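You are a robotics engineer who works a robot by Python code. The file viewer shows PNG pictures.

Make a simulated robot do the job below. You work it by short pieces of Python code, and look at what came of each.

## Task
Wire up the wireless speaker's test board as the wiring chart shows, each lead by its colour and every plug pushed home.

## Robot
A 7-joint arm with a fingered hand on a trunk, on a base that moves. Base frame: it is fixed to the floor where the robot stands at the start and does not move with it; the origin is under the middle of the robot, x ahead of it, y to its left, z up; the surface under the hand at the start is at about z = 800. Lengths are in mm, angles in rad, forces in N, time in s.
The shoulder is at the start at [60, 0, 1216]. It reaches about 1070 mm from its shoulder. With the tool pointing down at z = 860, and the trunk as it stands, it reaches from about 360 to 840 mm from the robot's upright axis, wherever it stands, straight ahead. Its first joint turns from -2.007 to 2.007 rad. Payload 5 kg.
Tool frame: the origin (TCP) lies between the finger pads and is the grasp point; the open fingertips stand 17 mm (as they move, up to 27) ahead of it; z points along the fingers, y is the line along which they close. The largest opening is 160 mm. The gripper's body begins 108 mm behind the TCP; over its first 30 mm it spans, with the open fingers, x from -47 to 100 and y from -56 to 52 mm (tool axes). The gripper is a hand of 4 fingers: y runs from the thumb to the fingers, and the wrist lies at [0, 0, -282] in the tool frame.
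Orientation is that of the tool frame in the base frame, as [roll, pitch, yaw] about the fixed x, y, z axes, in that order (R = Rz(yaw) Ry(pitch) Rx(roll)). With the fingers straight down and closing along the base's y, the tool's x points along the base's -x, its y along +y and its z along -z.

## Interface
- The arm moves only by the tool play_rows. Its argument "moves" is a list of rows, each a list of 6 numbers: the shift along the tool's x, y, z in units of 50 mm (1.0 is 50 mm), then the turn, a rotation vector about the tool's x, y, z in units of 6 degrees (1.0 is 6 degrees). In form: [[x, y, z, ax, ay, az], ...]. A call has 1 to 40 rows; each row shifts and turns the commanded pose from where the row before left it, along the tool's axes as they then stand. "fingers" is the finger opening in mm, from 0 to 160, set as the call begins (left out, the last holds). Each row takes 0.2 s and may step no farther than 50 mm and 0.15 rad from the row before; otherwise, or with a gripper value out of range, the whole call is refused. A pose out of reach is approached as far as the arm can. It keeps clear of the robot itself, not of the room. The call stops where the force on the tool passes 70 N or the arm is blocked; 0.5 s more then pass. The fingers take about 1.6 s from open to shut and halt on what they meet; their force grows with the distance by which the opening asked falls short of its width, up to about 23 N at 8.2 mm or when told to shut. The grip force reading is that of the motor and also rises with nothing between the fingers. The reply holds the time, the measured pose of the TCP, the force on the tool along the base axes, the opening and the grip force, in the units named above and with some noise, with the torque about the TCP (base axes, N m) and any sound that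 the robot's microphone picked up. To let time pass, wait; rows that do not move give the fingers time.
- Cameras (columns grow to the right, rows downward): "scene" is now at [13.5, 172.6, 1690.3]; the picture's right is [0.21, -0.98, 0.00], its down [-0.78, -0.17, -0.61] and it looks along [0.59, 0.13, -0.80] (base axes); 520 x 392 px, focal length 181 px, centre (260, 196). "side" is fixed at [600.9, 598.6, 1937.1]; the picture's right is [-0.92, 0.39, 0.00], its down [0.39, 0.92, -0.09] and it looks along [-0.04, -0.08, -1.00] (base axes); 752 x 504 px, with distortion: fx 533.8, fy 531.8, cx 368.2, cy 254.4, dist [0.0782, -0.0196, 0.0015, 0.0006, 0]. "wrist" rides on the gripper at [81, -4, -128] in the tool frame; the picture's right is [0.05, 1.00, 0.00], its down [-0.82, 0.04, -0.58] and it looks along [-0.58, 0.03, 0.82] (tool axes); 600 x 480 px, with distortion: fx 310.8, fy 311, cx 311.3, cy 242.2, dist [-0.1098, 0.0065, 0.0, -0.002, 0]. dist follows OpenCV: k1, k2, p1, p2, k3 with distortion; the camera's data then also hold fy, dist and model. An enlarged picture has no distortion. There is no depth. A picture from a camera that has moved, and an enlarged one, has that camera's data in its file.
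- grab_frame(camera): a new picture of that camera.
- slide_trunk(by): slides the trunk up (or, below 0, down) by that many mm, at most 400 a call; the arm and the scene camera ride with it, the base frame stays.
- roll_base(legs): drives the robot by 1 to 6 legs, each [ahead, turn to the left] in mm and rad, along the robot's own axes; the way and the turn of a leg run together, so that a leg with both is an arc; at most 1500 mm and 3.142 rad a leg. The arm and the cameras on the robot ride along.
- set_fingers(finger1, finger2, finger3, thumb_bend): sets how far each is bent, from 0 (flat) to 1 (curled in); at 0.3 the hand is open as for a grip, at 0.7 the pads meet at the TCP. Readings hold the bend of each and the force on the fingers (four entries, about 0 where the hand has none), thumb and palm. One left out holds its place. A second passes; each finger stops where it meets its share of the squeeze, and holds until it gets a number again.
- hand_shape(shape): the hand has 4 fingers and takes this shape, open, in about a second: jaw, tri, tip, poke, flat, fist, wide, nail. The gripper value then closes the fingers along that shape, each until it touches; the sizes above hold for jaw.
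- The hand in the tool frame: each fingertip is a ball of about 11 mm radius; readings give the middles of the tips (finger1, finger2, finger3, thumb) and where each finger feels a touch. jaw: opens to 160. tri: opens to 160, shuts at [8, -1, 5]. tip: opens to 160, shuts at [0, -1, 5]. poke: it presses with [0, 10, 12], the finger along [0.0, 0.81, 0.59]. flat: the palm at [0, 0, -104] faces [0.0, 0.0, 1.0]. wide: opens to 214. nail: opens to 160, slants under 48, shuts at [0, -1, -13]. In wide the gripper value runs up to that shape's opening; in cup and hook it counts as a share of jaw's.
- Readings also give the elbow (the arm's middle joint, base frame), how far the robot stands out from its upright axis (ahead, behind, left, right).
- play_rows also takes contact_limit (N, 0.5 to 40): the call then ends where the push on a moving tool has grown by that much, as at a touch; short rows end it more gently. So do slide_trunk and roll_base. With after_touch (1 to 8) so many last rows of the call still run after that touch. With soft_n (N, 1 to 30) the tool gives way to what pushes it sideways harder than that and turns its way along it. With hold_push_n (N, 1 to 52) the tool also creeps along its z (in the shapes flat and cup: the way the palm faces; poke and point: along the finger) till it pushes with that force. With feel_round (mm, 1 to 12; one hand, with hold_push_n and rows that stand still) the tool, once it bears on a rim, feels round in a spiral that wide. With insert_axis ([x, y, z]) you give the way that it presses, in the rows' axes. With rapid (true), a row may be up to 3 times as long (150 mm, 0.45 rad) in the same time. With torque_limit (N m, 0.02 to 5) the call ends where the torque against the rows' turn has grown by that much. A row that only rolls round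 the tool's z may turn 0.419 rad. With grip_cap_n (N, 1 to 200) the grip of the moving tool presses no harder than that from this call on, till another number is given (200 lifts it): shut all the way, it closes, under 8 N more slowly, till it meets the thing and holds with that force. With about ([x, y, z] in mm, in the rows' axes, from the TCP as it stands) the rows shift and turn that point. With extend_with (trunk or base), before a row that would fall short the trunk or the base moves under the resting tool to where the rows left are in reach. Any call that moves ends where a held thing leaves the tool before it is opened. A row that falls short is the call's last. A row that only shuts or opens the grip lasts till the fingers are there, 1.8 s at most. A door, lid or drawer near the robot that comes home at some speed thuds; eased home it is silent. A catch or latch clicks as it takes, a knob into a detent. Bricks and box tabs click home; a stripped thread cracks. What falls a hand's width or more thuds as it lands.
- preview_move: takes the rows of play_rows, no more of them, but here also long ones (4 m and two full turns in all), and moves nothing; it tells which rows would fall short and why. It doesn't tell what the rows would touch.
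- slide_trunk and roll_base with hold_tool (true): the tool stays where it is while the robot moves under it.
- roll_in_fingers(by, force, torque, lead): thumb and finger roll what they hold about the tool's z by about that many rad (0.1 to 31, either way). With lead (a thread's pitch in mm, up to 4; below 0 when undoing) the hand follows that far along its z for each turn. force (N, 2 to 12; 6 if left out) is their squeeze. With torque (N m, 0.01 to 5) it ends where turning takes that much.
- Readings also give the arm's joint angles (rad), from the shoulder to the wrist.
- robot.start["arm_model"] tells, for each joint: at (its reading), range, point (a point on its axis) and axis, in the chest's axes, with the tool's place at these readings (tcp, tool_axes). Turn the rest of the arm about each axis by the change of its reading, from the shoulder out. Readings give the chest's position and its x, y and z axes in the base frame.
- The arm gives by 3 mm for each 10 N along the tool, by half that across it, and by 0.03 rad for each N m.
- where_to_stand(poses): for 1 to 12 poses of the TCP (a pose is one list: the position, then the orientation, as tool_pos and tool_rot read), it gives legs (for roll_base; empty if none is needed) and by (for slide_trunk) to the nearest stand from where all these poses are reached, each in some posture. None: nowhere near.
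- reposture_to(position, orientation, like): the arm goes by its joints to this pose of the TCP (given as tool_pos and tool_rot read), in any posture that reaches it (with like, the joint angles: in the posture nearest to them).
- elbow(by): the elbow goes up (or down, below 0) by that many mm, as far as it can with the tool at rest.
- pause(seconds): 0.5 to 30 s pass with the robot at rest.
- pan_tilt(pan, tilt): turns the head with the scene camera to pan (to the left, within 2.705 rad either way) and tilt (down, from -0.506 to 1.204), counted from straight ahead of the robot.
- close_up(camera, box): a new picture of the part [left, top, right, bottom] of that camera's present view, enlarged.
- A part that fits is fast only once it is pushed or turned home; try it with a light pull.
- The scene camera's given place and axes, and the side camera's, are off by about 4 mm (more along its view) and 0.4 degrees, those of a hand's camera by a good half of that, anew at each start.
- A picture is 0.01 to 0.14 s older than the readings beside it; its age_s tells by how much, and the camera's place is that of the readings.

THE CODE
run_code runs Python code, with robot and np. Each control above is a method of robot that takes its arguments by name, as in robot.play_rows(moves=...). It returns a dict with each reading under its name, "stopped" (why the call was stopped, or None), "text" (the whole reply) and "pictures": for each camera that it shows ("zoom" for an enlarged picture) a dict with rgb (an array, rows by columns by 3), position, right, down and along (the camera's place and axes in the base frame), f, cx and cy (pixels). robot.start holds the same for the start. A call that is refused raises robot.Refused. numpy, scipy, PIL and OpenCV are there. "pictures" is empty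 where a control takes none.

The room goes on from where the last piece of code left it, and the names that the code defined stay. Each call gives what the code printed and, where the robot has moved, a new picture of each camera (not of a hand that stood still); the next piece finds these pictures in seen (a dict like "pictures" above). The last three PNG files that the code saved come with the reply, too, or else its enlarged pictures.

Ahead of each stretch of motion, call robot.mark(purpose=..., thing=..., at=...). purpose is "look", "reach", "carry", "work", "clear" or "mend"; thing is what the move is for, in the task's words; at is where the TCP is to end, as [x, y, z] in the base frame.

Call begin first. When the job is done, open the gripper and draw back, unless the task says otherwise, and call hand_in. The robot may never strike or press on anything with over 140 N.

Request:
begin()

```text
The code runs in /workdir/runs/start0.
time: 0.0
tool_pos: [246.1, 486.2, 1104.4]
tool_rot: [3.141, 0.002, 3.142]
wrist_force: [-0.4, -0.1, 1.0]
moment: [0.0, 0.04, 0.0]
finger_gap: 160.0
gripper_force: 0.0
shape: jaw
bend: [0.3, 0.3, 0.3, 0.3]
finger forces: [0.0, 0.1, 0.1, 0.1, 0.0, 0.0]
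fingertips: [[30.1, 90.1, 7.2], [-0.3, 90.2, 7.4], [-29.8, 90.2, 7.0], [0.2, -92.3, 4.1]]
joint angles: [-0.766, 0.391, 0.536, 1.798, -0.559, 1.192, -0.504]
elbow: [174.2, 137.6, 1562.1]
trunk travel left (down, up): [-825.0, 165.0]
robot x, y, heading: [1.1, 2.2, 0.002]
stands out: [312.0, 302.0, 588.0, 345.0]
chest position: [-0.7, -0.6, 1215.9]
chest axes: [[1.0, 0.0, 0.0], [0.0, 1.0, -0.0002], [0.0, 0.0002, 1.0]]
head pan, tilt: [0.209, 0.92]
at 0 s; pictures: scene, wrist, side
```

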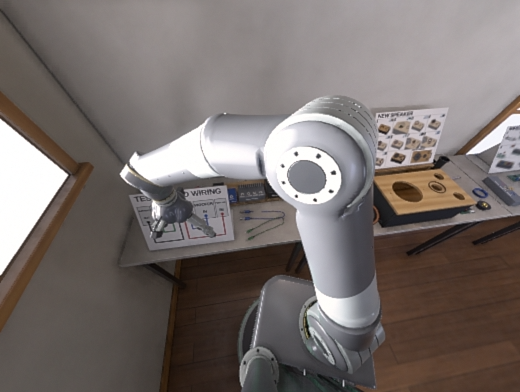

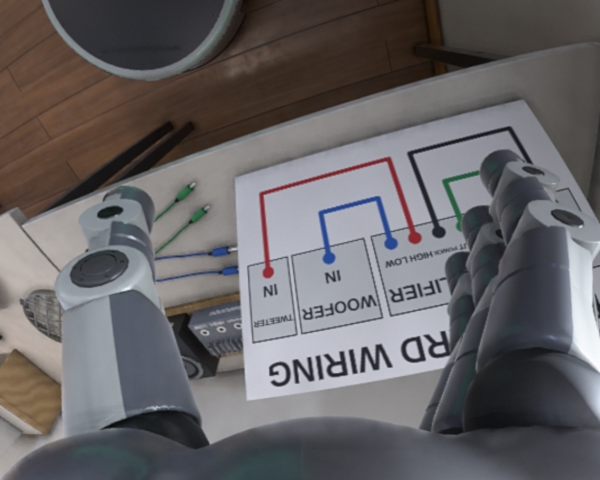

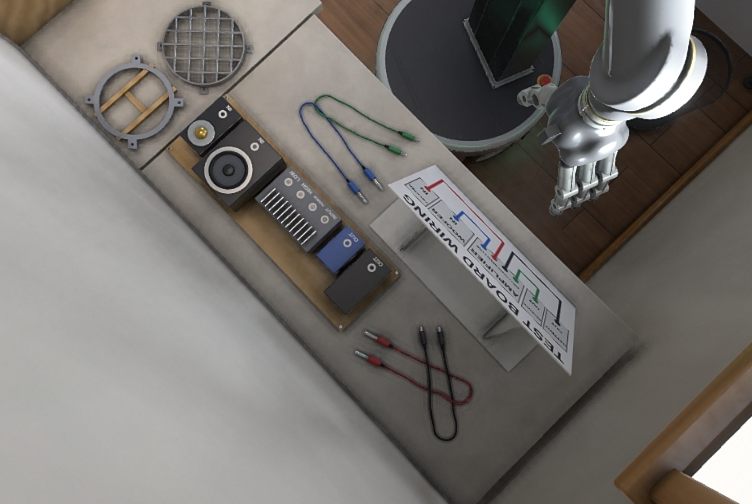

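```python
import numpy as np, cv2
from PIL import Image
print({k:v for k,v in robot.start.items() if k!='pictures'})
for k,p in robot.start['pictures'].items():
    print(k,{a:b for a,b in p.items() if a!='rgb'})
a=robot.close_up(camera='side',box=[380,150,600,390]);Image.fromarray(a['pictures']['zoom']['rgb']).save('a.png')
print({x:b for x,b in a['pictures']['zoom'].items() if x!='rgb'}, a['pictures']['zoom']['rgb'].shape)
a=robot.close_up(camera='side',box=[160,80,420,340]);Image.fromarray(a['pictures']['zoom']['rgb']).save('b.png')
a=robot.close_up(camera='scene',box=[120,160,300,270]);Image.fromarray(a['pictures']['zoom']['rgb']).save('c.png')
```

```text
{'stopped': None, 'text': 'time: 0.0\ntool_pos: [246.1, 486.2, 1104.4]\ntool_rot: [3.141, 0.002, 3.142]\nwrist_force: [-0.4, -0.1, 1.0]\nmoment: [0.0, 0.04, 0.0]\nfinger_gap: 160.0\ngripper_force: 0.0\nshape: jaw\nbend: [0.3, 0.3, 0.3, 0.3]\nfinger forces: [0.0, 0.1, 0.1, 0.1, 0.0, 0.0]\nfingertips: [[30.1, 90.1, 7.2], [-0.3, 90.2, 7.4], [-29.8, 90.2, 7.0], [0.2, -92.3, 4.1]]\njoint angles: [-0.766, 0.391, 0.536, 1.798, -0.559, 1.192, -0.504]\nelbow: [174.2, 137.6, 1562.1]\ntrunk travel left (down, up): [-825.0, 165.0]\nrobot x, y, heading: [1.1, 2.2, 0.002]\nstands out: [312.0, 302.0, 588.0, 345.0]\nchest position: [-0.7, -0.6, 1215.9]\nchest axes: [[1.0, 0.0, 0.0], [0.0, 1.0, -0.0002], [0.0, 0.0002, 1.0]]\nhead pan, tilt: [0.209, 0.92]', 'time': 0.0, 'tool_pos': [246.1, 486.2, 1104.4], 'tool_rot': [3.141, 0.002, 3.142], 'wrist_force': [-0.4, -0.1, 1.0], 'moment': [0.0, 0.04, 0.0], 'finger_gap': 160.0, 'gripper_force': 0.0, 'shape': 'jaw', 'bend': [0.3, 0.3, 0.3, 0.3], 'finger forces': [0.0, 0.1, 0.1, 0.1, 0.0, 0.0], 'fingertips': [[30.1, 90.1, 7.2], [-0.3, 90.2, 7.4], [-29.8, 90.2, 7.0], [0.2, -92.3, 4.1]], 'joint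 angles': [-0.766, 0.391, 0.536, 1.798, -0.559, 1.192, -0.504], 'elbow': [174.2, 137.6, 1562.1], 'trunk travel left (down, up)': [-825.0, 165.0], 'robot x, y, heading': [1.1, 2.2, 0.002], 'stands out': [312.0, 302.0, 588.0, 345.0], 'chest position': [-0.7, -0.6, 1215.9], 'chest axes': [[1.0, 0.0, 0.0], [0.0, 1.0, -0.0002], [0.0, 0.0002, 1.0]], 'head pan, tilt': [0.209, 0.92], 'arm_model': {'at': [-0.76655, 0.39165, 0.53634, 1.79751, -0.55868, 1.19189, -0.50527], 'range': [[-1.95477, 1.95477], [-0.31416, 2.70526], [-2.56563, 2.56563], [0.03491, 2.56563], [-2.86234, 2.86234], [-2.86234, 2.86234], [-3.00197, 3.00197]], 'point': [[60.0, -0.2, -99.9], [60.0, -0.3, 0.1], [91.9, 30.4, 107.3], [175.0, 138.5, 344.7], [206.4, 262.0, 311.1], [246.7, 485.6, 170.1], [246.7, 485.6, 100.1]], 'axis': [[0.0, 0.0002, -1.0], [-0.6936, 0.7203, 0.0001], [0.275, 0.2646, 0.9243], [-0.9364, 0.2916, 0.1951], [0.1505, 0.8362, -0.5273], [-0.7578, 0.4192, -0.5], [0.0, 0.0003, -1.0]], 'slides': [False, False, False, False, False, False, False], 'tcp': [246.7, 485.6, -111.6], 'tool_axes': [[-1.0, -0.0001, 0.0], [-0.0001, 1.0, 0.0003], [0.0, 0.0003, -1.0]]}}
scene {'position': array([  13.5,  172.6, 1690.3]), 'right': array([ 2.085e-01, -9.780e-01,  2.000e-04]), 'down': array([-0.7782, -0.1661, -0.6056]), 'along': array([ 0.5923,  0.1261, -0.7958]), 'f': 181.3, 'cx': 260.0, 'cy': 196.0, 'age_s': 0.022}
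wrist {'position': array([ 164.5,  483.6, 1231.1]), 'right': array([-5.280e-02,  9.986e-01,  5.000e-04]), 'down': array([0.8152, 0.0429, 0.5775]), 'along': array([ 0.5767,  0.0309, -0.8164]), 'f': 310.8, 'cx': 311.3, 'cy': 242.2, 'fy': 311.0, 'dist': array([-0.1098,  0.0065,  0.    , -0.002 ,  0.    ]), 'model': 'radial', 'age_s': 0.031}
side {'position': array([ 600.9,  598.6, 1937.1]), 'right': array([-0.9189,  0.3944,  0.    ]), 'down': array([ 0.3928,  0.9153, -0.0891]), 'along': array([-0.0351, -0.0819, -0.996 ]), 'f': 533.8, 'cx': 368.2, 'cy': 254.4, 'fy': 531.8, 'dist': array([ 0.0782, -0.0196,  0.0015,  0.0006,  0.    ]), 'model': 'radial', 'age_s': 0.126}
{'position': array([ 600.9,  598.6, 1937.1]), 'right': array([-0.9189,  0.3944,  0.    ]), 'down': array([ 0.3928,  0.9153, -0.0891]), 'along': array([-0.0351, -0.0819, -0.996 ]), 'f': 1120.4, 'cx': 123.9, 'cy': 219.4, 'age_s': 0.126} (503, 752, 3)
at 0 s; pictures: a.png, b.png, c.png
```

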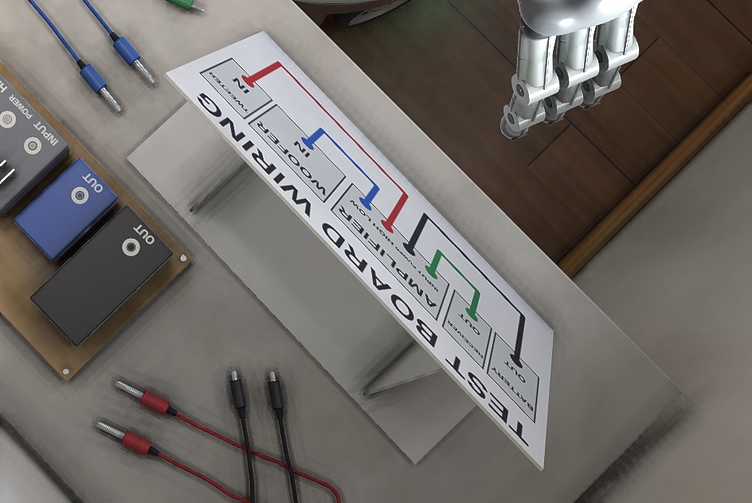

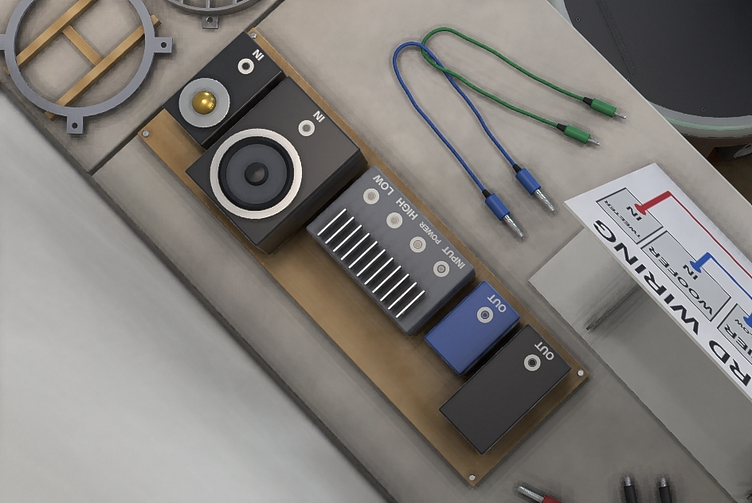

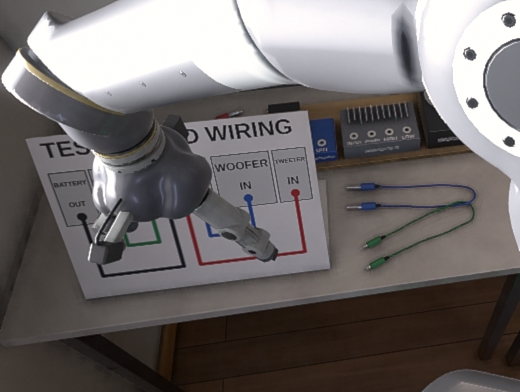

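```python
def zoom(cam,box,name=None):
    a=robot.close_up(camera=cam,box=[float(b) for b in box])['pictures']['zoom']
    if name: Image.fromarray(a['rgb']).save(name)
    return a
Z={}
Z['chart']=zoom('side',[450,215,580,340],'a.png')
Z['bg']=zoom('side',[315,125,435,210],'b.png')
Z['rk']=zoom('side',[345,315,465,395],'c.png')
for k in Z: print(k,{x:b for x,b in Z[k].items() if x!='rgb'}, Z[k]['rgb'].shape)
```

```text
chart {'position': array([ 600.9,  598.6, 1937.1]), 'right': array([-0.9189,  0.3944,  0.    ]), 'down': array([ 0.3928,  0.9153, -0.0891]), 'along': array([-0.0351, -0.0819, -0.996 ]), 'f': 2149.3, 'cx': -209.1, 'cy': 158.9, 'age_s': 0.126} (503, 752, 3)
bg {'position': array([ 600.9,  598.6, 1937.1]), 'right': array([-0.9189,  0.3944,  0.    ]), 'down': array([ 0.3928,  0.9153, -0.0891]), 'along': array([-0.0351, -0.0819, -0.996 ]), 'f': 3165.4, 'cx': 335.7, 'cy': 767.4, 'age_s': 0.126} (503, 752, 3)
rk {'position': array([ 600.9,  598.6, 1937.1]), 'right': array([-0.9189,  0.3944,  0.    ]), 'down': array([ 0.3928,  0.9153, -0.0891]), 'along': array([-0.0351, -0.0819, -0.996 ]), 'f': 3358.3, 'cx': 145.5, 'cy': -379.9, 'age_s': 0.126} (503, 752, 3)
at 0 s; pictures: a.png, b.png, c.png
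```

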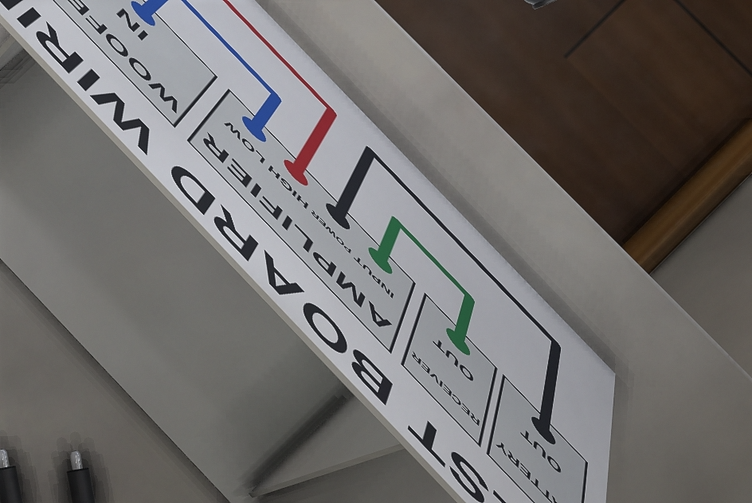

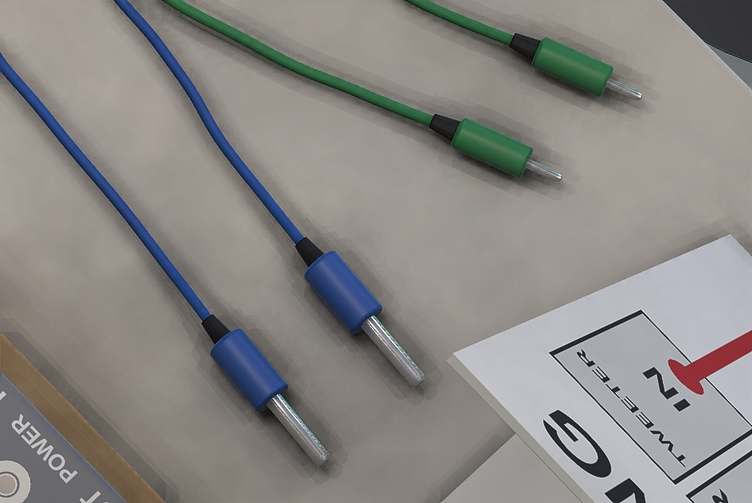

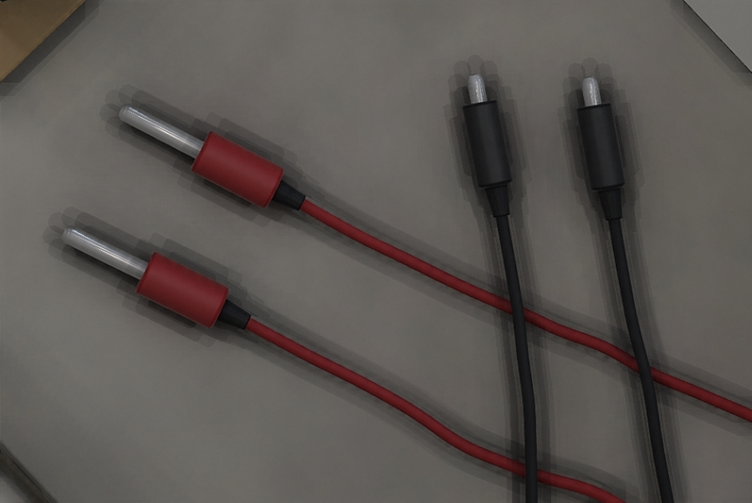

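```python
Z['amp']=zoom('side',[255,160,375,240],'a.png')
Z['bat']=zoom('side',[300,215,420,295],'b.png')
Z['spk']=zoom('side',[180,90,300,170],'c.png')
for k in Z: print(k,{x:b for x,b in Z[k].items() if x!='rgb'}, Z[k]['rgb'].shape)
```

```text
chart {'position': array([ 600.9,  598.6, 1937.1]), 'right': array([-0.9189,  0.3944,  0.    ]), 'down': array([ 0.3928,  0.9153, -0.0891]), 'along': array([-0.0351, -0.0819, -0.996 ]), 'f': 2149.3, 'cx': -209.1, 'cy': 158.9, 'age_s': 0.126} (503, 752, 3)
bg {'position': array([ 600.9,  598.6, 1937.1]), 'right': array([-0.9189,  0.3944,  0.    ]), 'down': array([ 0.3928,  0.9153, -0.0891]), 'along': array([-0.0351, -0.0819, -0.996 ]), 'f': 3165.4, 'cx': 335.7, 'cy': 767.4, 'age_s': 0.126} (503, 752, 3)
rk {'position': array([ 600.9,  598.6, 1937.1]), 'right': array([-0.9189,  0.3944,  0.    ]), 'down': array([ 0.3928,  0.9153, -0.0891]), 'along': array([-0.0351, -0.0819, -0.996 ]), 'f': 3358.3, 'cx': 145.5, 'cy': -379.9, 'age_s': 0.126} (503, 752, 3)
amp {'position': array([ 600.9,  598.6, 1937.1]), 'right': array([-0.9189,  0.3944,  0.    ]), 'down': array([ 0.3928,  0.9153, -0.0891]), 'along': array([-0.0351, -0.0819, -0.996 ]), 'f': 3351.3, 'cx': 708.8, 'cy': 594.0, 'age_s': 0.126} (503, 752, 3)
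bat {'position': array([ 600.9,  598.6, 1937.1]), 'right': array([-0.9189,  0.3944,  0.    ]), 'down': array([ 0.3928,  0.9153, -0.0891]), 'along': array([-0.0351, -0.0819, -0.996 ]), 'f': 3347.1, 'cx': 427.2, 'cy': 248.1, 'age_s': 0.126} (503, 752, 3)
spk {'position': array([ 600.9,  598.6, 1937.1]), 'right': array([-0.9189,  0.3944,  0.    ]), 'down': array([ 0.3928,  0.9153, -0.0891]), 'along': array([-0.0351, -0.0819, -0.996 ]), 'f': 3364.6, 'cx': 1176.9, 'cy': 1032.9, 'age_s': 0.126} (503, 752, 3)
at 0 s; pictures: a.png, b.png, c.png
```

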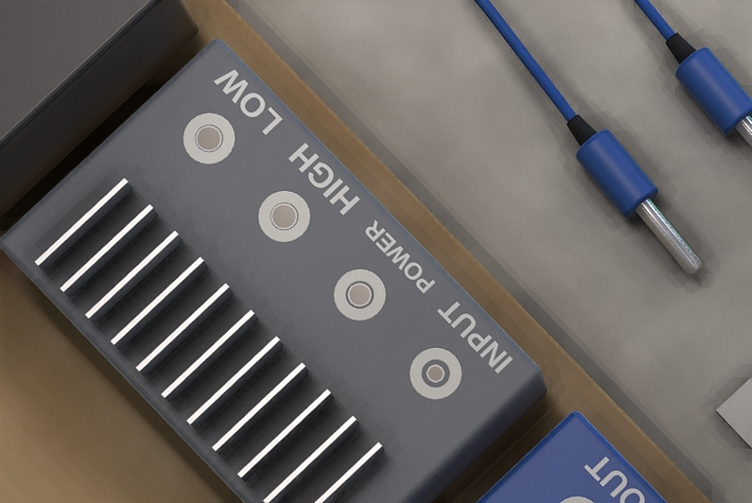

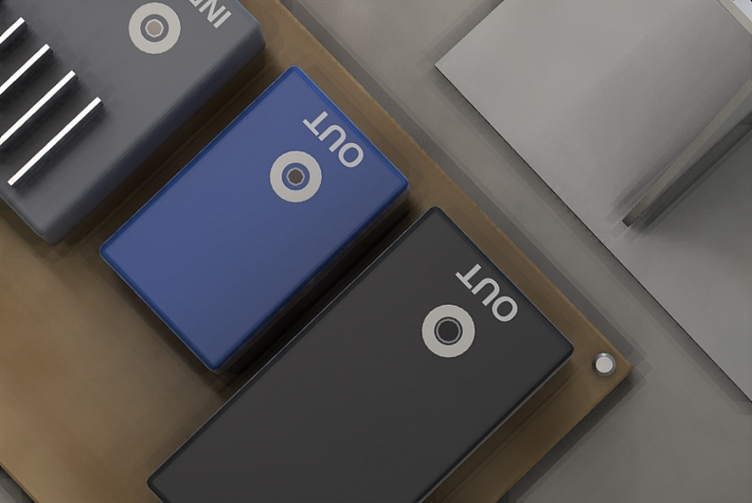

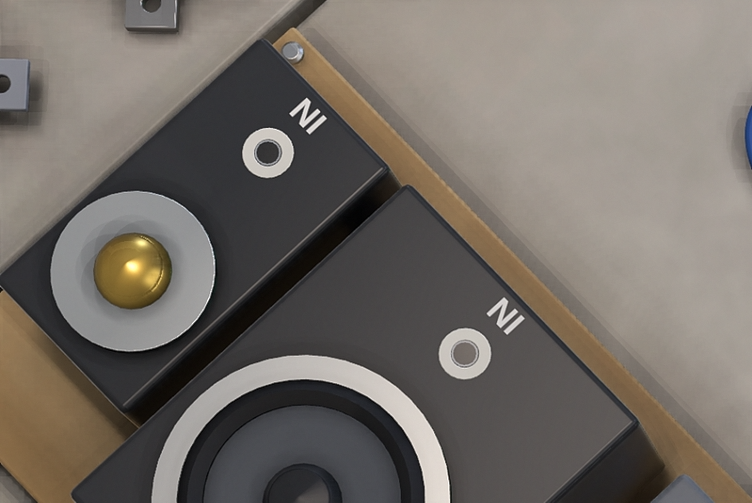

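```python
Z['s_amp']=zoom('scene',[215,175,295,235],'a.png')
Z['s_bg']=zoom('scene',[225,195,305,255],'b.png')
Z['s_all']=zoom('scene',[100,130,340,310],'c.png')
for k in ['s_amp','s_bg','s_all']: print(k,{x:b for x,b in Z[k].items() if x!='rgb'}, Z[k]['rgb'].shape)
def ray(p,u,v):
    if 'dist' in p and p['dist'] is not None:
        K=np.array([[p['f'],0,p['cx']],[0,p.get('fy',p['f']),p['cy']],[0,0,1]])
        x,y=cv2.undistortPoints(np.array([[[u,v]]],float),K,np.array(p['dist'],float))[0,0]
    else:
        x,y=(u-p['cx'])/p['f'],(v-p['cy'])/p['f']
    d=np.array(p['along'])+x*np.array(p['right'])+y*np.array(p['down'])
    return np.array(p['position'],float),d/np.linalg.norm(d)
def onz(p,u,v,z):
    o,d=ray(p,u,v); return o+d*(z-o[2])/d[2]
def tri(*obs):
    A=np.zeros((3,3));b=np.zeros(3);R=[]
    for p,u,v in obs:
        o,d=ray(p,u,v);M=np.eye(3)-np.outer(d,d);A+=M;b+=M@o;R.append((o,M))
    X=np.linalg.solve(A,b)
    return X,[round(float(np.linalg.norm(M@(X-o))),2) for o,M in R]
def proj(p,X):
    X=np.array(X,float)-np.array(p['position'])
    c=np.array([X@p['right'],X@p['down'],X@p['along']])
    if 'dist' in p and p['dist'] is not None:
        K=np.array([[p['f'],0,p['cx']],[0,p.get('fy',p['f']),p['cy']],[0,0,1]])
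        return cv2.projectPoints(c[None],np.zeros(3),np.zeros(3),K,np.array(p['dist'],float))[0][0,0]
    return np.array([p['cx']+p['f']*c[0]/c[2],p['cy']+p['f']*c[1]/c[2]])
np.set_printoptions(precision=2,suppress=True,linewidth=150)
```

```text
s_amp {'position': array([  13.5,  172.6, 1690.3]), 'right': array([ 2.085e-01, -9.780e-01,  2.000e-04]), 'down': array([-0.7782, -0.1661, -0.6056]), 'along': array([ 0.5923,  0.1261, -0.7958]), 'f': 1178.7, 'cx': 292.5, 'cy': 137.5, 'age_s': 0.022} (392, 520, 3)
s_bg {'position': array([  13.5,  172.6, 1690.3]), 'right': array([ 2.085e-01, -9.780e-01,  2.000e-04]), 'down': array([-0.7782, -0.1661, -0.6056]), 'along': array([ 0.5923,  0.1261, -0.7958]), 'f': 1178.7, 'cx': 227.5, 'cy': 7.5, 'age_s': 0.022} (392, 520, 3)
s_all {'position': array([  13.5,  172.6, 1690.3]), 'right': array([ 2.085e-01, -9.780e-01,  2.000e-04]), 'down': array([-0.7782, -0.1661, -0.6056]), 'along': array([ 0.5923,  0.1261, -0.7958]), 'f': 392.9, 'cx': 346.7, 'cy': 144.0, 'age_s': 0.022} (392, 520, 3)
at 0 s; pictures: a.png, b.png, c.png
```

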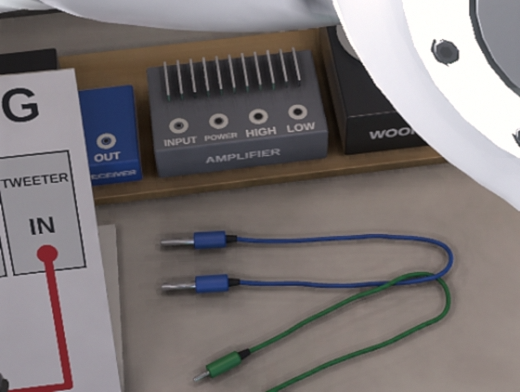

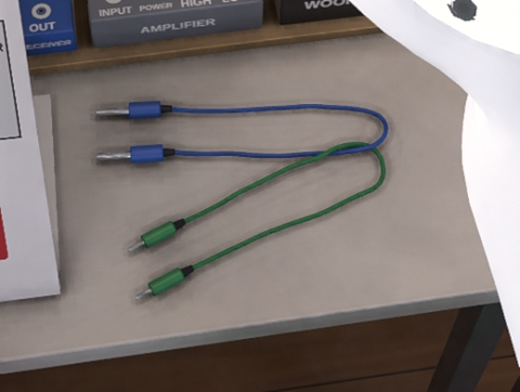

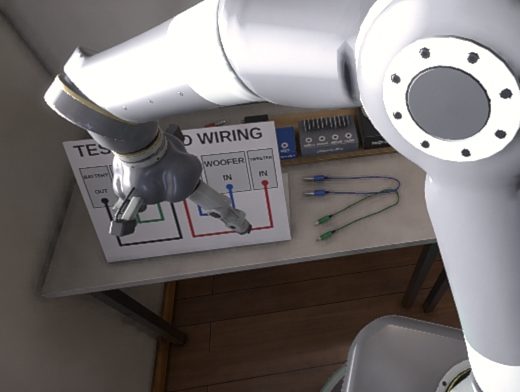

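```python
T={}
T['LOW']=tri((Z['amp'],208.5,138),(Z['s_amp'],298,111.5))
T['HIGH']=tri((Z['amp'],284,216),(Z['s_amp'],258.5,116))
T['POWER']=tri((Z['amp'],359.5,294.5),(Z['s_amp'],218.5,120.5))
T['INPUT']=tri((Z['amp'],435.5,373),(Z['s_amp'],178.5,125))
T['REC']=tri((Z['bat'],295.5,176.5),(Z['s_amp'],106,141))
T['b1tip']=tri((Z['bg'],324,461),(Z['s_bg'],96,112))
T['b2tip']=tri((Z['bg'],420,383),(Z['s_bg'],97,157))
T['b1body']=tri((Z['bg'],249,370),(Z['s_bg'],145,110))
T['b2body']=tri((Z['bg'],343,292),(Z['s_bg'],147,154))
T['g1body']=tri((Z['bg'],492,147),(Z['s_bg'],158.5,234.5))
T['g2body']=tri((Z['bg'],573,67),(Z['s_bg'],166,281.5))
for k,v in T.items(): print(k,v)
def topview(p,z,x0,x1,y0,y1,s=1.0):
    xs=np.arange(x1,x0,-1/s);ys=np.arange(y1,y0,-1/s)
    X,Y=np.meshgrid(xs,ys,indexing='ij')
    P=np.stack([X,Y,np.full_like(X,z)],-1).reshape(-1,3)-p['position']
    c=np.stack([P@p['right'],P@p['down'],P@p['along']],-1)
    if 'dist' in p:
        K=np.array([[p['f'],0,p['cx']],[0,p.get('fy',p['f']),p['cy']],[0,0,1]])
        uv=cv2.projectPoints(c,np.zeros(3),np.zeros(3),K,np.array(p['dist'],float))[0][:,0]
    else: uv=np.stack([p['cx']+p['f']*c[:,0]/c[:,2],p['cy']+p['f']*c[:,1]/c[:,2]],-1)
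    uv=uv.reshape(X.shape+(2,)).astype(np.float32)
    im=cv2.remap(p['rgb'],uv[...,0],uv[...,1],cv2.INTER_CUBIC).copy()
    for x in range(int(np.ceil(x0/100)*100),int(x1),100):
        r=int((x1-x)*s);cv2.line(im,(0,r),(im.shape[1],r),(255,255,0),1);cv2.putText(im,f'x{x}',(2,r-2),0,0.4,(255,255,0))
    for y in range(int(np.ceil(y0/100)*100),int(y1),100):
        r=int((y1-y)*s);cv2.line(im,(r,0),(r,im.shape[0]),(255,255,0),1);cv2.putText(im,f'y{y}',(r+2,12),0,0.4,(255,255,0))
    return im
Image.fromarray(topview(robot.start['pictures']['side'],800,0,1100,-150,1100,0.9)).save('a.png')
```

```text
LOW (array([655.33, 306.93, 865.1 ]), [2.87, 2.87])
HIGH (array([642.73, 340.36, 865.36]), [2.98, 2.98])
POWER (array([630.18, 373.91, 865.64]), [2.97, 2.97])
INPUT (array([617.59, 407.29, 866.  ]), [3.04, 3.04])
REC (array([594.65, 468.61, 855.29]), [3.17, 3.17])
b1tip (array([523.81, 401.19, 819.89]), [3.34, 3.34])
b2tip (array([481.09, 388.43, 819.12]), [3.56, 3.56])
b1body (array([535.31, 360.12, 818.95]), [3.19, 3.19])
b2body (array([493.05, 347.37, 819.05]), [3.09, 3.09])
g1body (array([422.56, 319.64, 818.87]), [3.05, 3.05])
g2body (array([384.03, 304.04, 819.36]), [3.23, 3.23])
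at 0 s; pictures: a.png
```

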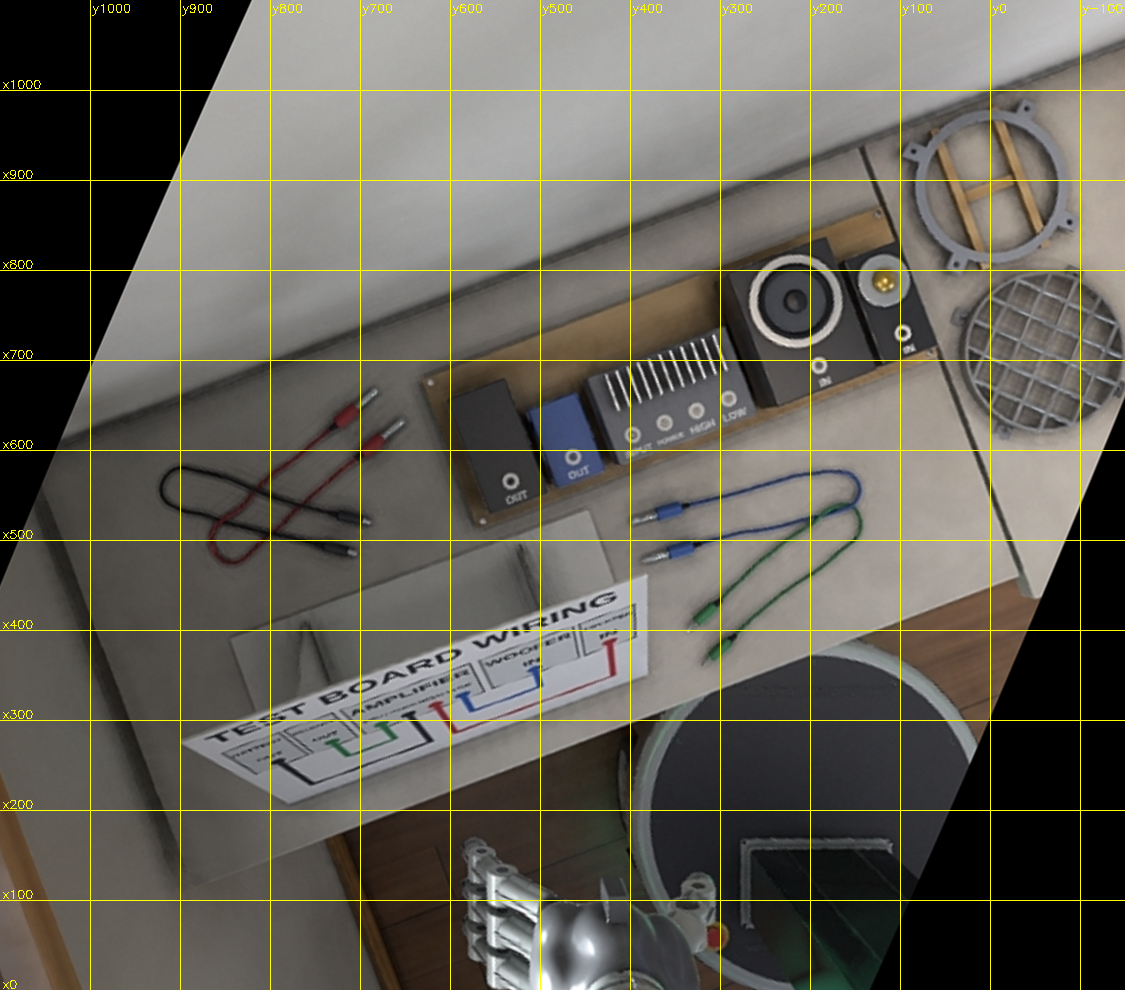

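```python
S=robot.start['pictures']
C={}
C['TR']=tri((S['side'],388.5,183.5),(Z['s_all'],275,121),(S['wrist'],247,400))
C['TL']=tri((S['side'],571,374),(Z['s_all'],63,141))
C['BR']=tri((S['side'],434,165),(Z['s_all'],291,239),(S['wrist'],236,176))
C['BL']=tri((S['side'],577,308),(Z['s_all'],107,262),(S['wrist'],523,100))
for k,v in C.items(): print(k,v)
Z['w_bg']=zoom('wrist',[130,160,280,290],'a.png')
Z['w_b']=zoom('wrist',[140,270,290,390],'b.png')
Z['s_r']=zoom('scene',[260,90,520,290],'c.png')
print({x:b for x,b in Z['w_bg'].items() if x!='rgb'})
```

```text
TR (array([ 496.58,  430.68, 1067.76]), [3.88, 6.66, 4.06])
TL (array([ 357.53,  821.66, 1078.75]), [4.57, 4.57])
BR (array([356.3 , 383.03, 809.73]), [1.4, 6.84, 5.74])
BL (array([214.47, 773.27, 817.23]), [6.51, 5.51, 5.43])
{'position': array([ 164.5,  483.6, 1231.1]), 'right': array([-0.05,  1.  ,  0.  ]), 'down': array([0.82, 0.04, 0.58]), 'along': array([ 0.58,  0.03, -0.82]), 'f': 1095.6, 'cx': 689.4, 'cy': 303.1, 'age_s': 0.031}
at 0 s; pictures: a.png, b.png, c.png
```

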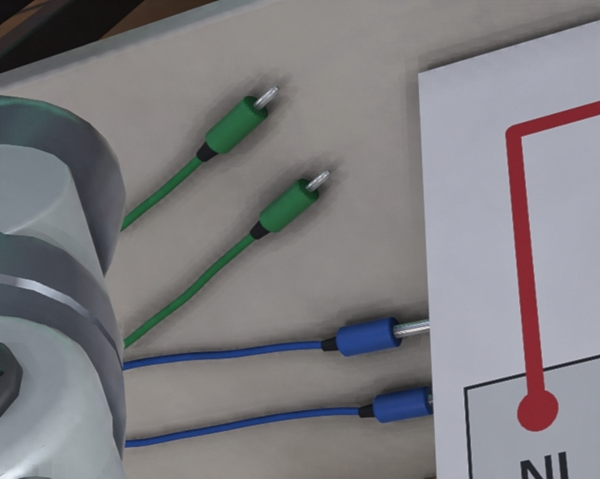

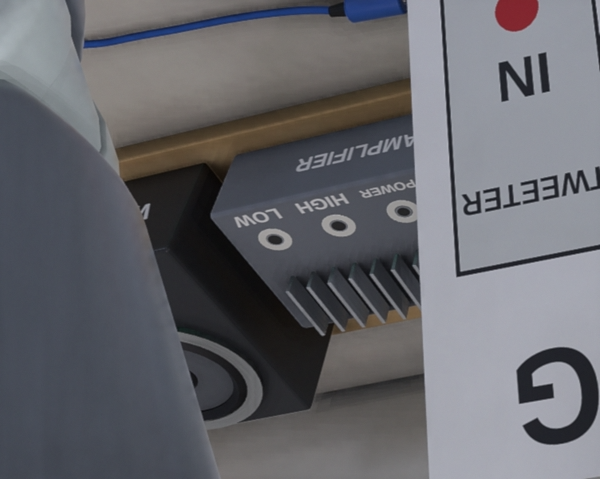

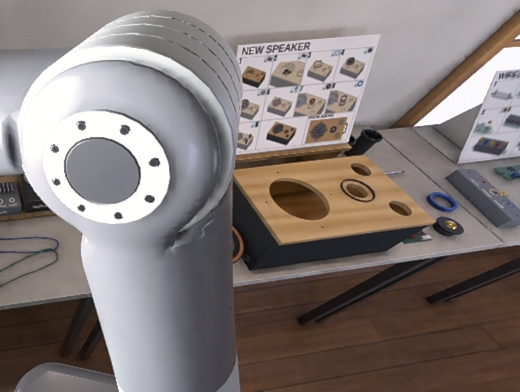

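```python
d=T['INPUT'][0]-T['LOW'][0]; U=np.array([d[0],d[1],0]);U/=np.linalg.norm(U);N=np.array([U[1],-U[0],0]);ZZ=np.array([0,0,1.])
print(N,U,np.degrees(np.arctan2(N[1],N[0])))
RB=np.stack([N,U,ZZ],1)
def tb(X): return RB.T@np.array(X,float)
def fb(n,u,z): return RB@np.array([n,u,z],float)
for k,v in {**T,**C}.items(): print(k,tb(v[0]))
def topviewb(p,z,n0,n1,u0,u1,s=1.0,grid=100):
    xs=np.arange(n1,n0,-1/s);ys=np.arange(u1,u0,-1/s)
    X,Y=np.meshgrid(xs,ys,indexing='ij')
    P=np.stack([X,Y,np.full_like(X,z)],-1).reshape(-1,3)@RB.T-p['position']
    c=np.stack([P@p['right'],P@p['down'],P@p['along']],-1)
    bad=c[:,2]<1
    if 'dist' in p:
        K=np.array([[p['f'],0,p['cx']],[0,p.get('fy',p['f']),p['cy']],[0,0,1]])
        uv=cv2.projectPoints(c,np.zeros(3),np.zeros(3),K,np.array(p['dist'],float))[0][:,0]
        bad|=np.hypot(c[:,0],c[:,1])>1.6*c[:,2]
    else: uv=np.stack([p['cx']+p['f']*c[:,0]/c[:,2],p['cy']+p['f']*c[:,1]/c[:,2]],-1)
    uv[bad]=-10
    uv=uv.reshape(X.shape+(2,)).astype(np.float32)
    im=cv2.remap(p['rgb'],uv[...,0],uv[...,1],cv2.INTER_CUBIC).copy()
    ov=im.copy()
    for x in range(int(np.ceil(n0/grid)*grid),int(n1),grid):
        r=int((n1-x)*s);cv2.line(ov,(0,r),(im.shape[1],r),(255,255,0),1);cv2.putText(im,f'n{x}',(2,r-2),0,0.4,(255,255,0));cv2.putText(ov,f'n{x}',(2,r-2),0,0.4,(255,255,0))
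    for y in range(int(np.ceil(u0/grid)*grid),int(u1),grid):
        r=int((u1-y)*s);cv2.line(ov,(r,0),(r,im.shape[0]),(255,255,0),1);cv2.putText(im,f'u{y}',(r+2,12),0,0.4,(255,255,0));cv2.putText(ov,f'u{y}',(r+2,12),0,0.4,(255,255,0))
    return cv2.addWeighted(im,0.65,ov,0.35,0)
Image.fromarray(topviewb(S['side'],812,300,1000,-250,950,1.0)).save('a.png')
Z['s_floor']=zoom('scene',[90,230,400,392],'c.png')
Image.fromarray(topviewb(S['scene'],0,-400,1000,-700,1300,0.5,200)).save('b.png')
```

```text
[0.94 0.35 0.  ] [-0.35  0.94  0.  ] 20.60759703769445
LOW [721.43  56.63 865.1 ]
HIGH [721.4   92.36 865.36]
POWER [721.46 128.18 865.64]
INPUT [721.43 163.86 866.  ]
REC [721.54 229.33 855.29]
b1tip [631.5  191.16 819.89]
b2tip [587.02 194.25 819.12]
b1body [627.8  148.67 818.95]
b2body [583.76 151.61 819.05]
g1body [508.02 150.46 818.87]
g2body [466.47 149.42 819.36]
TR [ 616.39  228.34 1067.76]
TL [ 623.85  643.24 1078.75]
BR [468.31 233.12 809.73]
BL [472.91 648.3  817.23]
at 0 s; pictures: a.png, c.png, b.png
```

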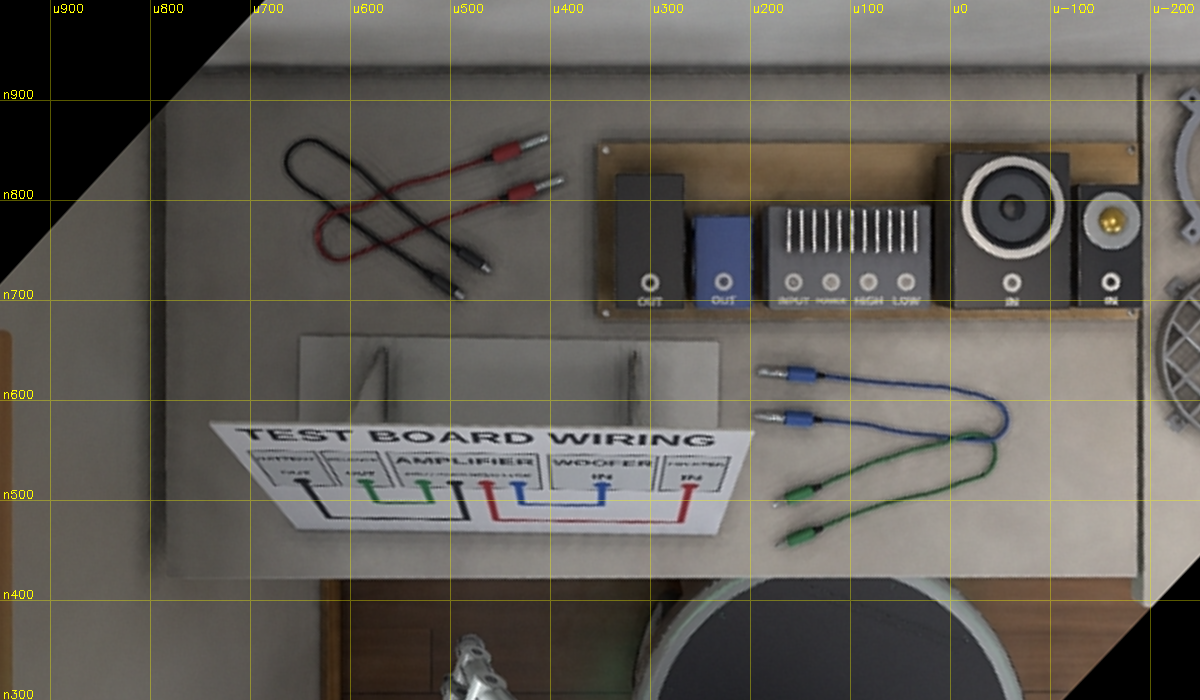

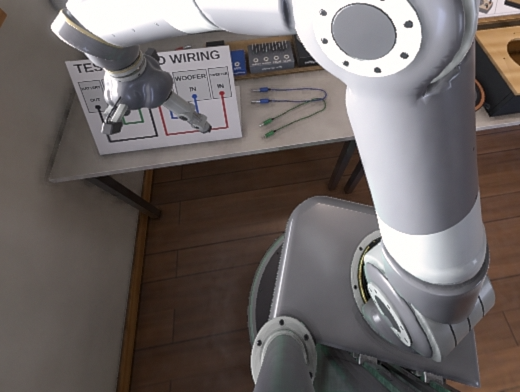

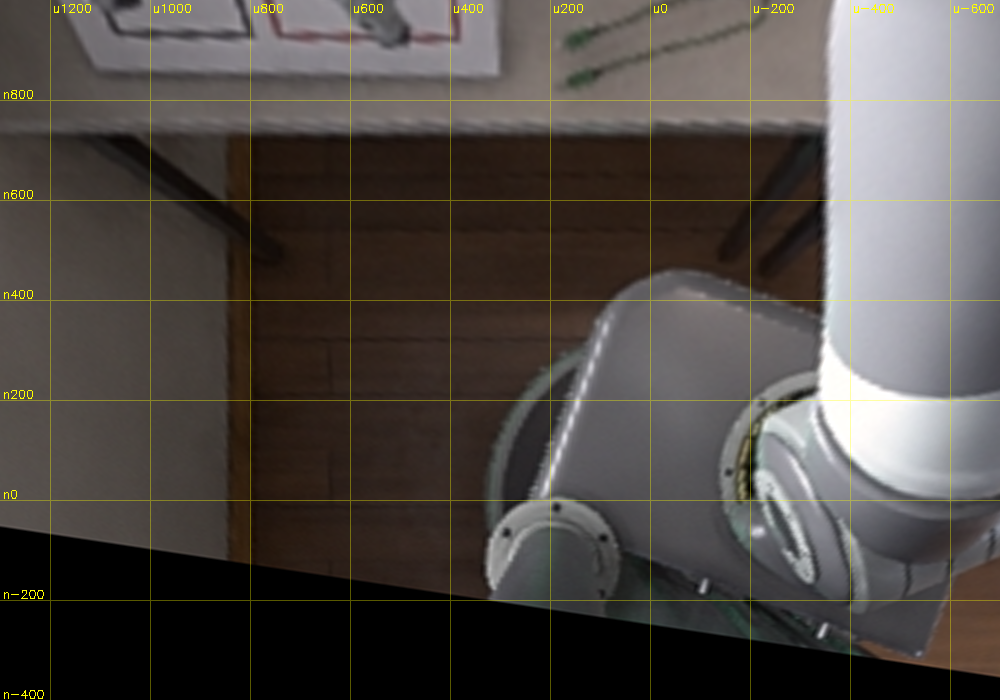

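```python
def big(p,box,s,name):
    l,t,r,b=box
    im=cv2.resize(p['rgb'][t:b,l:r],None,fx=s,fy=s,interpolation=cv2.INTER_CUBIC).copy()
    st=10 if (r-l)<130 else 20 if (r-l)<300 else 50
    for x in range((l//st+1)*st,r,st):
        X=int((x-l+.5)*s-.5);cv2.line(im,(X,0),(X,8),(255,255,0));cv2.putText(im,str(x),(X-10,20),0,0.35,(255,255,0))
    for y in range((t//st+1)*st,b,st):
        Y=int((y-t+.5)*s-.5);cv2.line(im,(0,Y),(8,Y),(255,255,0));cv2.putText(im,str(y),(10,Y+4),0,0.35,(255,255,0))
    Image.fromarray(im).save(name)
big(Z['s_amp'],[130,20,420,200],3.5,'a.png')
big(Z['w_b'],[110,120,430,440],3,'b.png')
Z['hand']=zoom('side',[490,60,660,230],'c.png')
```

```text
at 0 s; pictures: a.png, b.png, c.png
```

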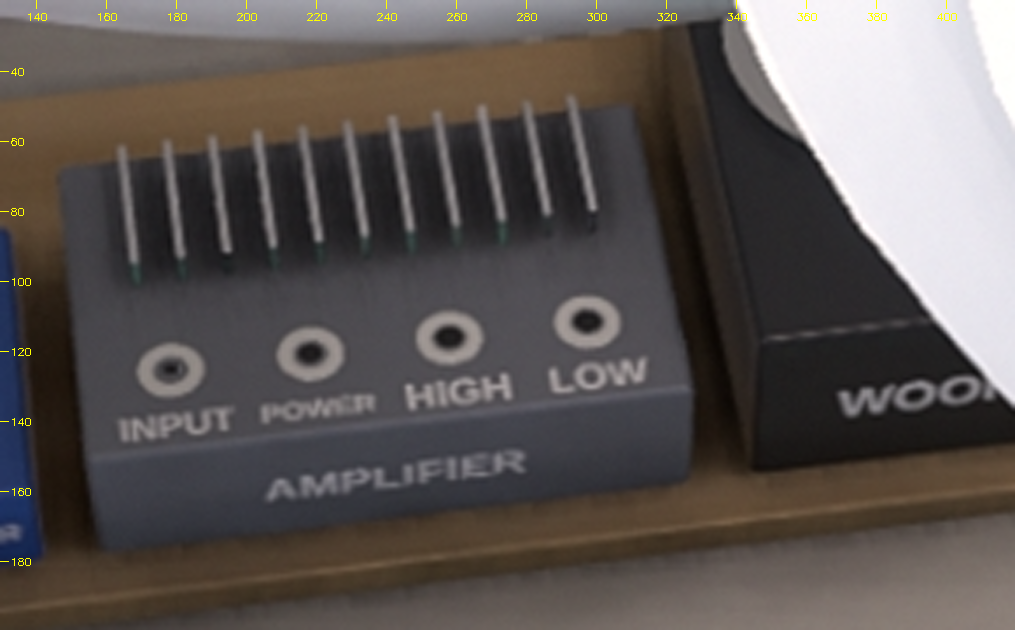

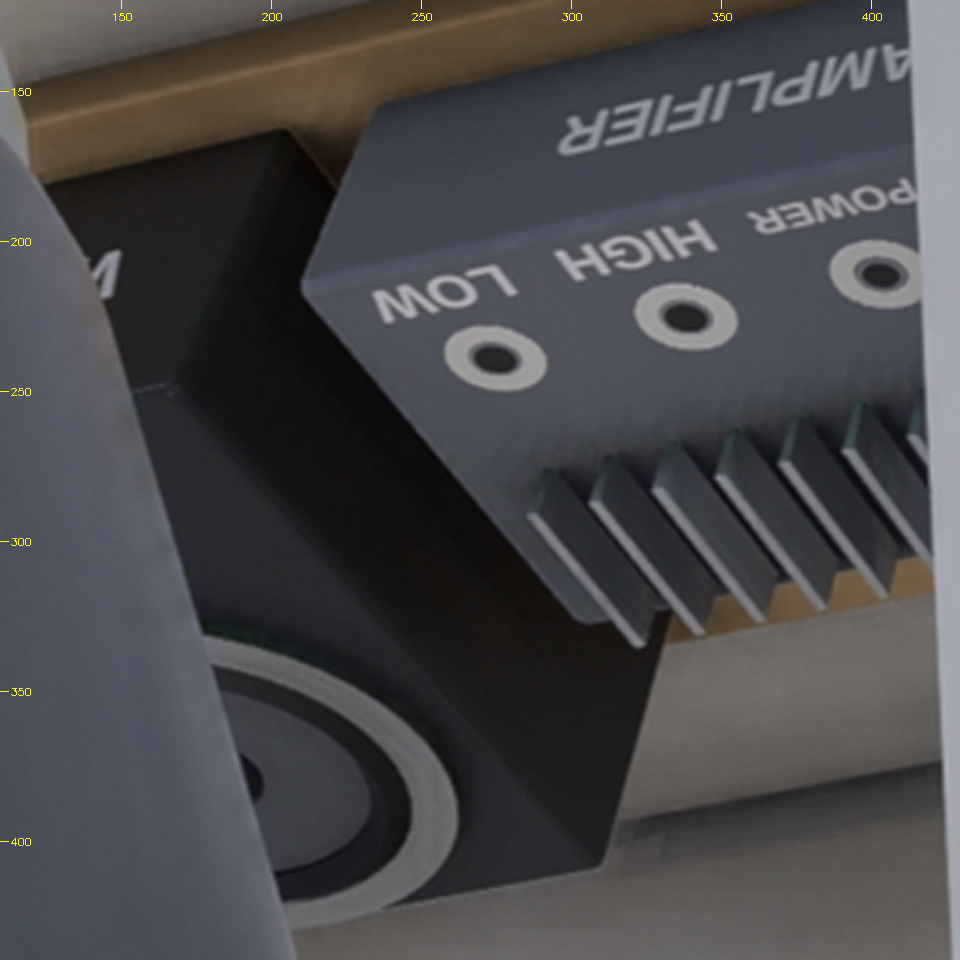

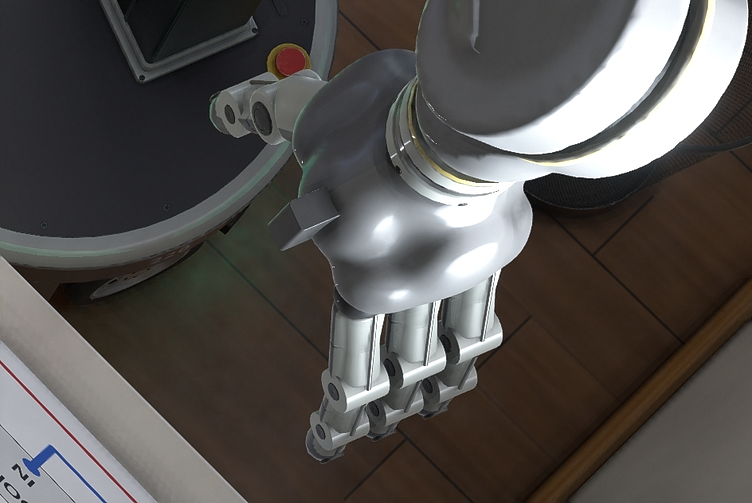

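```python
def t3(name,*obs):
    X,r=tri(*obs);print(name,tb(X),r);return X
for nm,a,b,c in [('LOW',(Z['amp'],208.5,138),(Z['s_amp'],297.3,111.5),(Z['w_b'],275,239)),
 ('HIGH',(Z['amp'],284,216),(Z['s_amp'],258,116),(Z['w_b'],338.3,225)),
 ('fin front top',(Z['amp'],126,181),(Z['s_amp'],299,80),(Z['w_b'],287,291)),
 ('fin back top',(Z['amp'],37,263),(Z['s_amp'],293,47.5),(Z['w_b'],323,335)),
 ('woof corner',(Z['spk'],638,420),(Z['s_amp'],346,117),(Z['w_b'],169,249)),
 ('g1',(Z['bg'],492,147),(Z['s_bg'],158.5,234.5),(Z['w_bg'],289,206)),
 ('g2',(Z['bg'],573,67),(Z['s_bg'],166,281.5),(Z['w_bg'],236,125)),
 ('b2',(Z['bg'],343,292),(Z['s_bg'],147,154),(Z['w_bg'],368,336))]:
    t3(nm+' all',a,b,c);t3('   side+wrist',a,c);t3('   side+scene',a,b)
from scipy.spatial.transform import Rotation as Rot
from scipy.optimize import least_squares
AM=robot.start['arm_model']
q0=np.array(AM['at']);PT=np.array(AM['point']);AX=np.array(AM['axis']);AX/=np.linalg.norm(AX,axis=1)[:,None];QR=np.array(AM['range'])
TCP0=np.array(AM['tcp']);TA0=np.array(AM['tool_axes']).T
def rod(a,t):
    K=np.array([[0,-a[2],a[1]],[a[2],0,-a[0]],[-a[1],a[0],0]]);return np.eye(3)+np.sin(t)*K+(1-np.cos(t))*K@K
def fk(q,cp=np.zeros(3),cR=np.eye(3)):
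    R=cR.copy();t=np.array(cp,float);pts=[];axs=[]
    for i in range(7):
        pts.append(R@PT[i]+t);axs.append(R@AX[i])
        Ri=rod(AX[i],q[i]-q0[i]);t=t+R@(PT[i]-Ri@PT[i]);R=R@Ri
    return R@TCP0+t,R@TA0,np.array(pts),np.array(axs)
p,R,pts,axs=fk(np.zeros(7));print(p,R,pts,axs,sep='\n')
```

```text
LOW all [721.95  55.81 857.6 ] [2.15, 5.46, 3.9]
   side+wrist [720.18  56.09 854.03] [0.54, 0.54]
   side+scene [721.4   57.   865.38] [2.58, 2.58]
HIGH all [721.88  91.62 857.69] [2.34, 5.63, 3.99]
   side+wrist [720.02  92.07 854.1 ] [0.71, 0.71]
   side+scene [721.37  92.62 865.56] [2.78, 2.78]
fin front top all [751.2   49.76 866.59] [2.28, 5.14, 3.63]
   side+wrist [749.56  50.12 863.36] [0.85, 0.85]
   side+scene [750.6   51.05 873.63] [2.64, 2.64]
fin back top all [790.55  49.57 866.94] [2.45, 5.3, 3.54]
   side+wrist [788.89  50.16 863.83] [0.69, 0.69]
   side+scene [789.5   50.82 874.27] [2.81, 2.81]
woof corner all [696.78  15.83 873.39] [1.72, 5.5, 4.22]
   side+wrist [695.03  15.42 869.27] [0.28, 0.28]
   side+scene [696.06  17.27 882.14] [1.86, 1.86]
g1 all [507.08 150.59 812.32] [2.11, 5.51, 3.76]
   side+wrist [504.94 151.5  808.94] [0.28, 0.28]
   side+scene [508.02 150.46 818.87] [3.05, 3.05]
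g2 all [465.19 149.6  813.11] [2.18, 5.65, 3.86]
   side+wrist [462.9  150.52 809.55] [0.44, 0.44]
   side+scene [466.47 149.42 819.36] [3.23, 3.23]
b2 all [583.   151.31 812.39] [2.39, 5.52, 3.89]
   side+wrist [580.98 152.04 808.8 ] [0.94, 0.94]
   side+scene [583.76 151.61 819.05] [3.09, 3.09]
[  60.16   -0.46 1061.79]
[[ 0. -1. -0.]
 [ 1.  0. -0.]
 [ 0. -0.  1.]]
[[ 60.    -0.2  -99.9 ]
 [ 59.94  -0.28   0.1 ]
 [ 59.96  -0.3  116.08]
 [ 99.59  -0.33 386.97]
 [ 60.07  -0.3  512.69]
 [ 60.09  -0.39 780.09]
 [ 60.1   -0.42 850.09]]
[[ 0.    0.   -1.  ]
 [ 0.    1.    0.  ]
 [ 0.   -0.    1.  ]
 [ 0.    1.    0.  ]
 [ 0.   -0.    1.  ]
 [ 0.    0.87  0.5 ]
 [-0.   -0.    1.  ]]
at 0 s; pictures: none, as the robot has not moved
```

```python
robot.mark(purpose='reach',thing='green lead',at=[float(v) for v in fb(505,151,815)])
r=robot.hand_shape(shape='tip')
print(r['text'])
Z['hand2']=zoom('side',[490,60,660,250],'c.png')
```

```text
time: 0.9
tool_pos: [246.1, 486.3, 1104.4]
tool_rot: [3.141, 0.002, 3.142]
wrist_force: [1.0, 0.2, -0.1]
moment: [-0.02, -0.01, -0.04]
finger_gap: 160.0
gripper_force: 0.1
shape: tip
bend: [0.02, 0.3, 0.02, 0.25]
finger forces: [0.0, 0.0, 0.0, 0.0, 0.0, 0.0]
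fingertips: [[29.7, 123.7, -14.6], [-0.3, 90.2, 7.4], [-29.6, 123.6, -14.2], [0.0, -92.4, 4.0]]
joint angles: [-0.766, 0.391, 0.536, 1.798, -0.559, 1.192, -0.504]
elbow: [174.2, 137.6, 1562.1]
trunk travel left (down, up): [-825.0, 165.0]
robot x, y, heading: [1.1, 2.2, 0.002]
stands out: [312.0, 302.0, 625.0, 345.0]
chest position: [-0.7, -0.6, 1215.9]
chest axes: [[1.0, 0.0, 0.0], [0.0, 1.0, -0.0002], [0.0, 0.0002, 1.0]]
head pan, tilt: [0.209, 0.92]
at 1 s; pictures: scene, wrist, side, c.png
```

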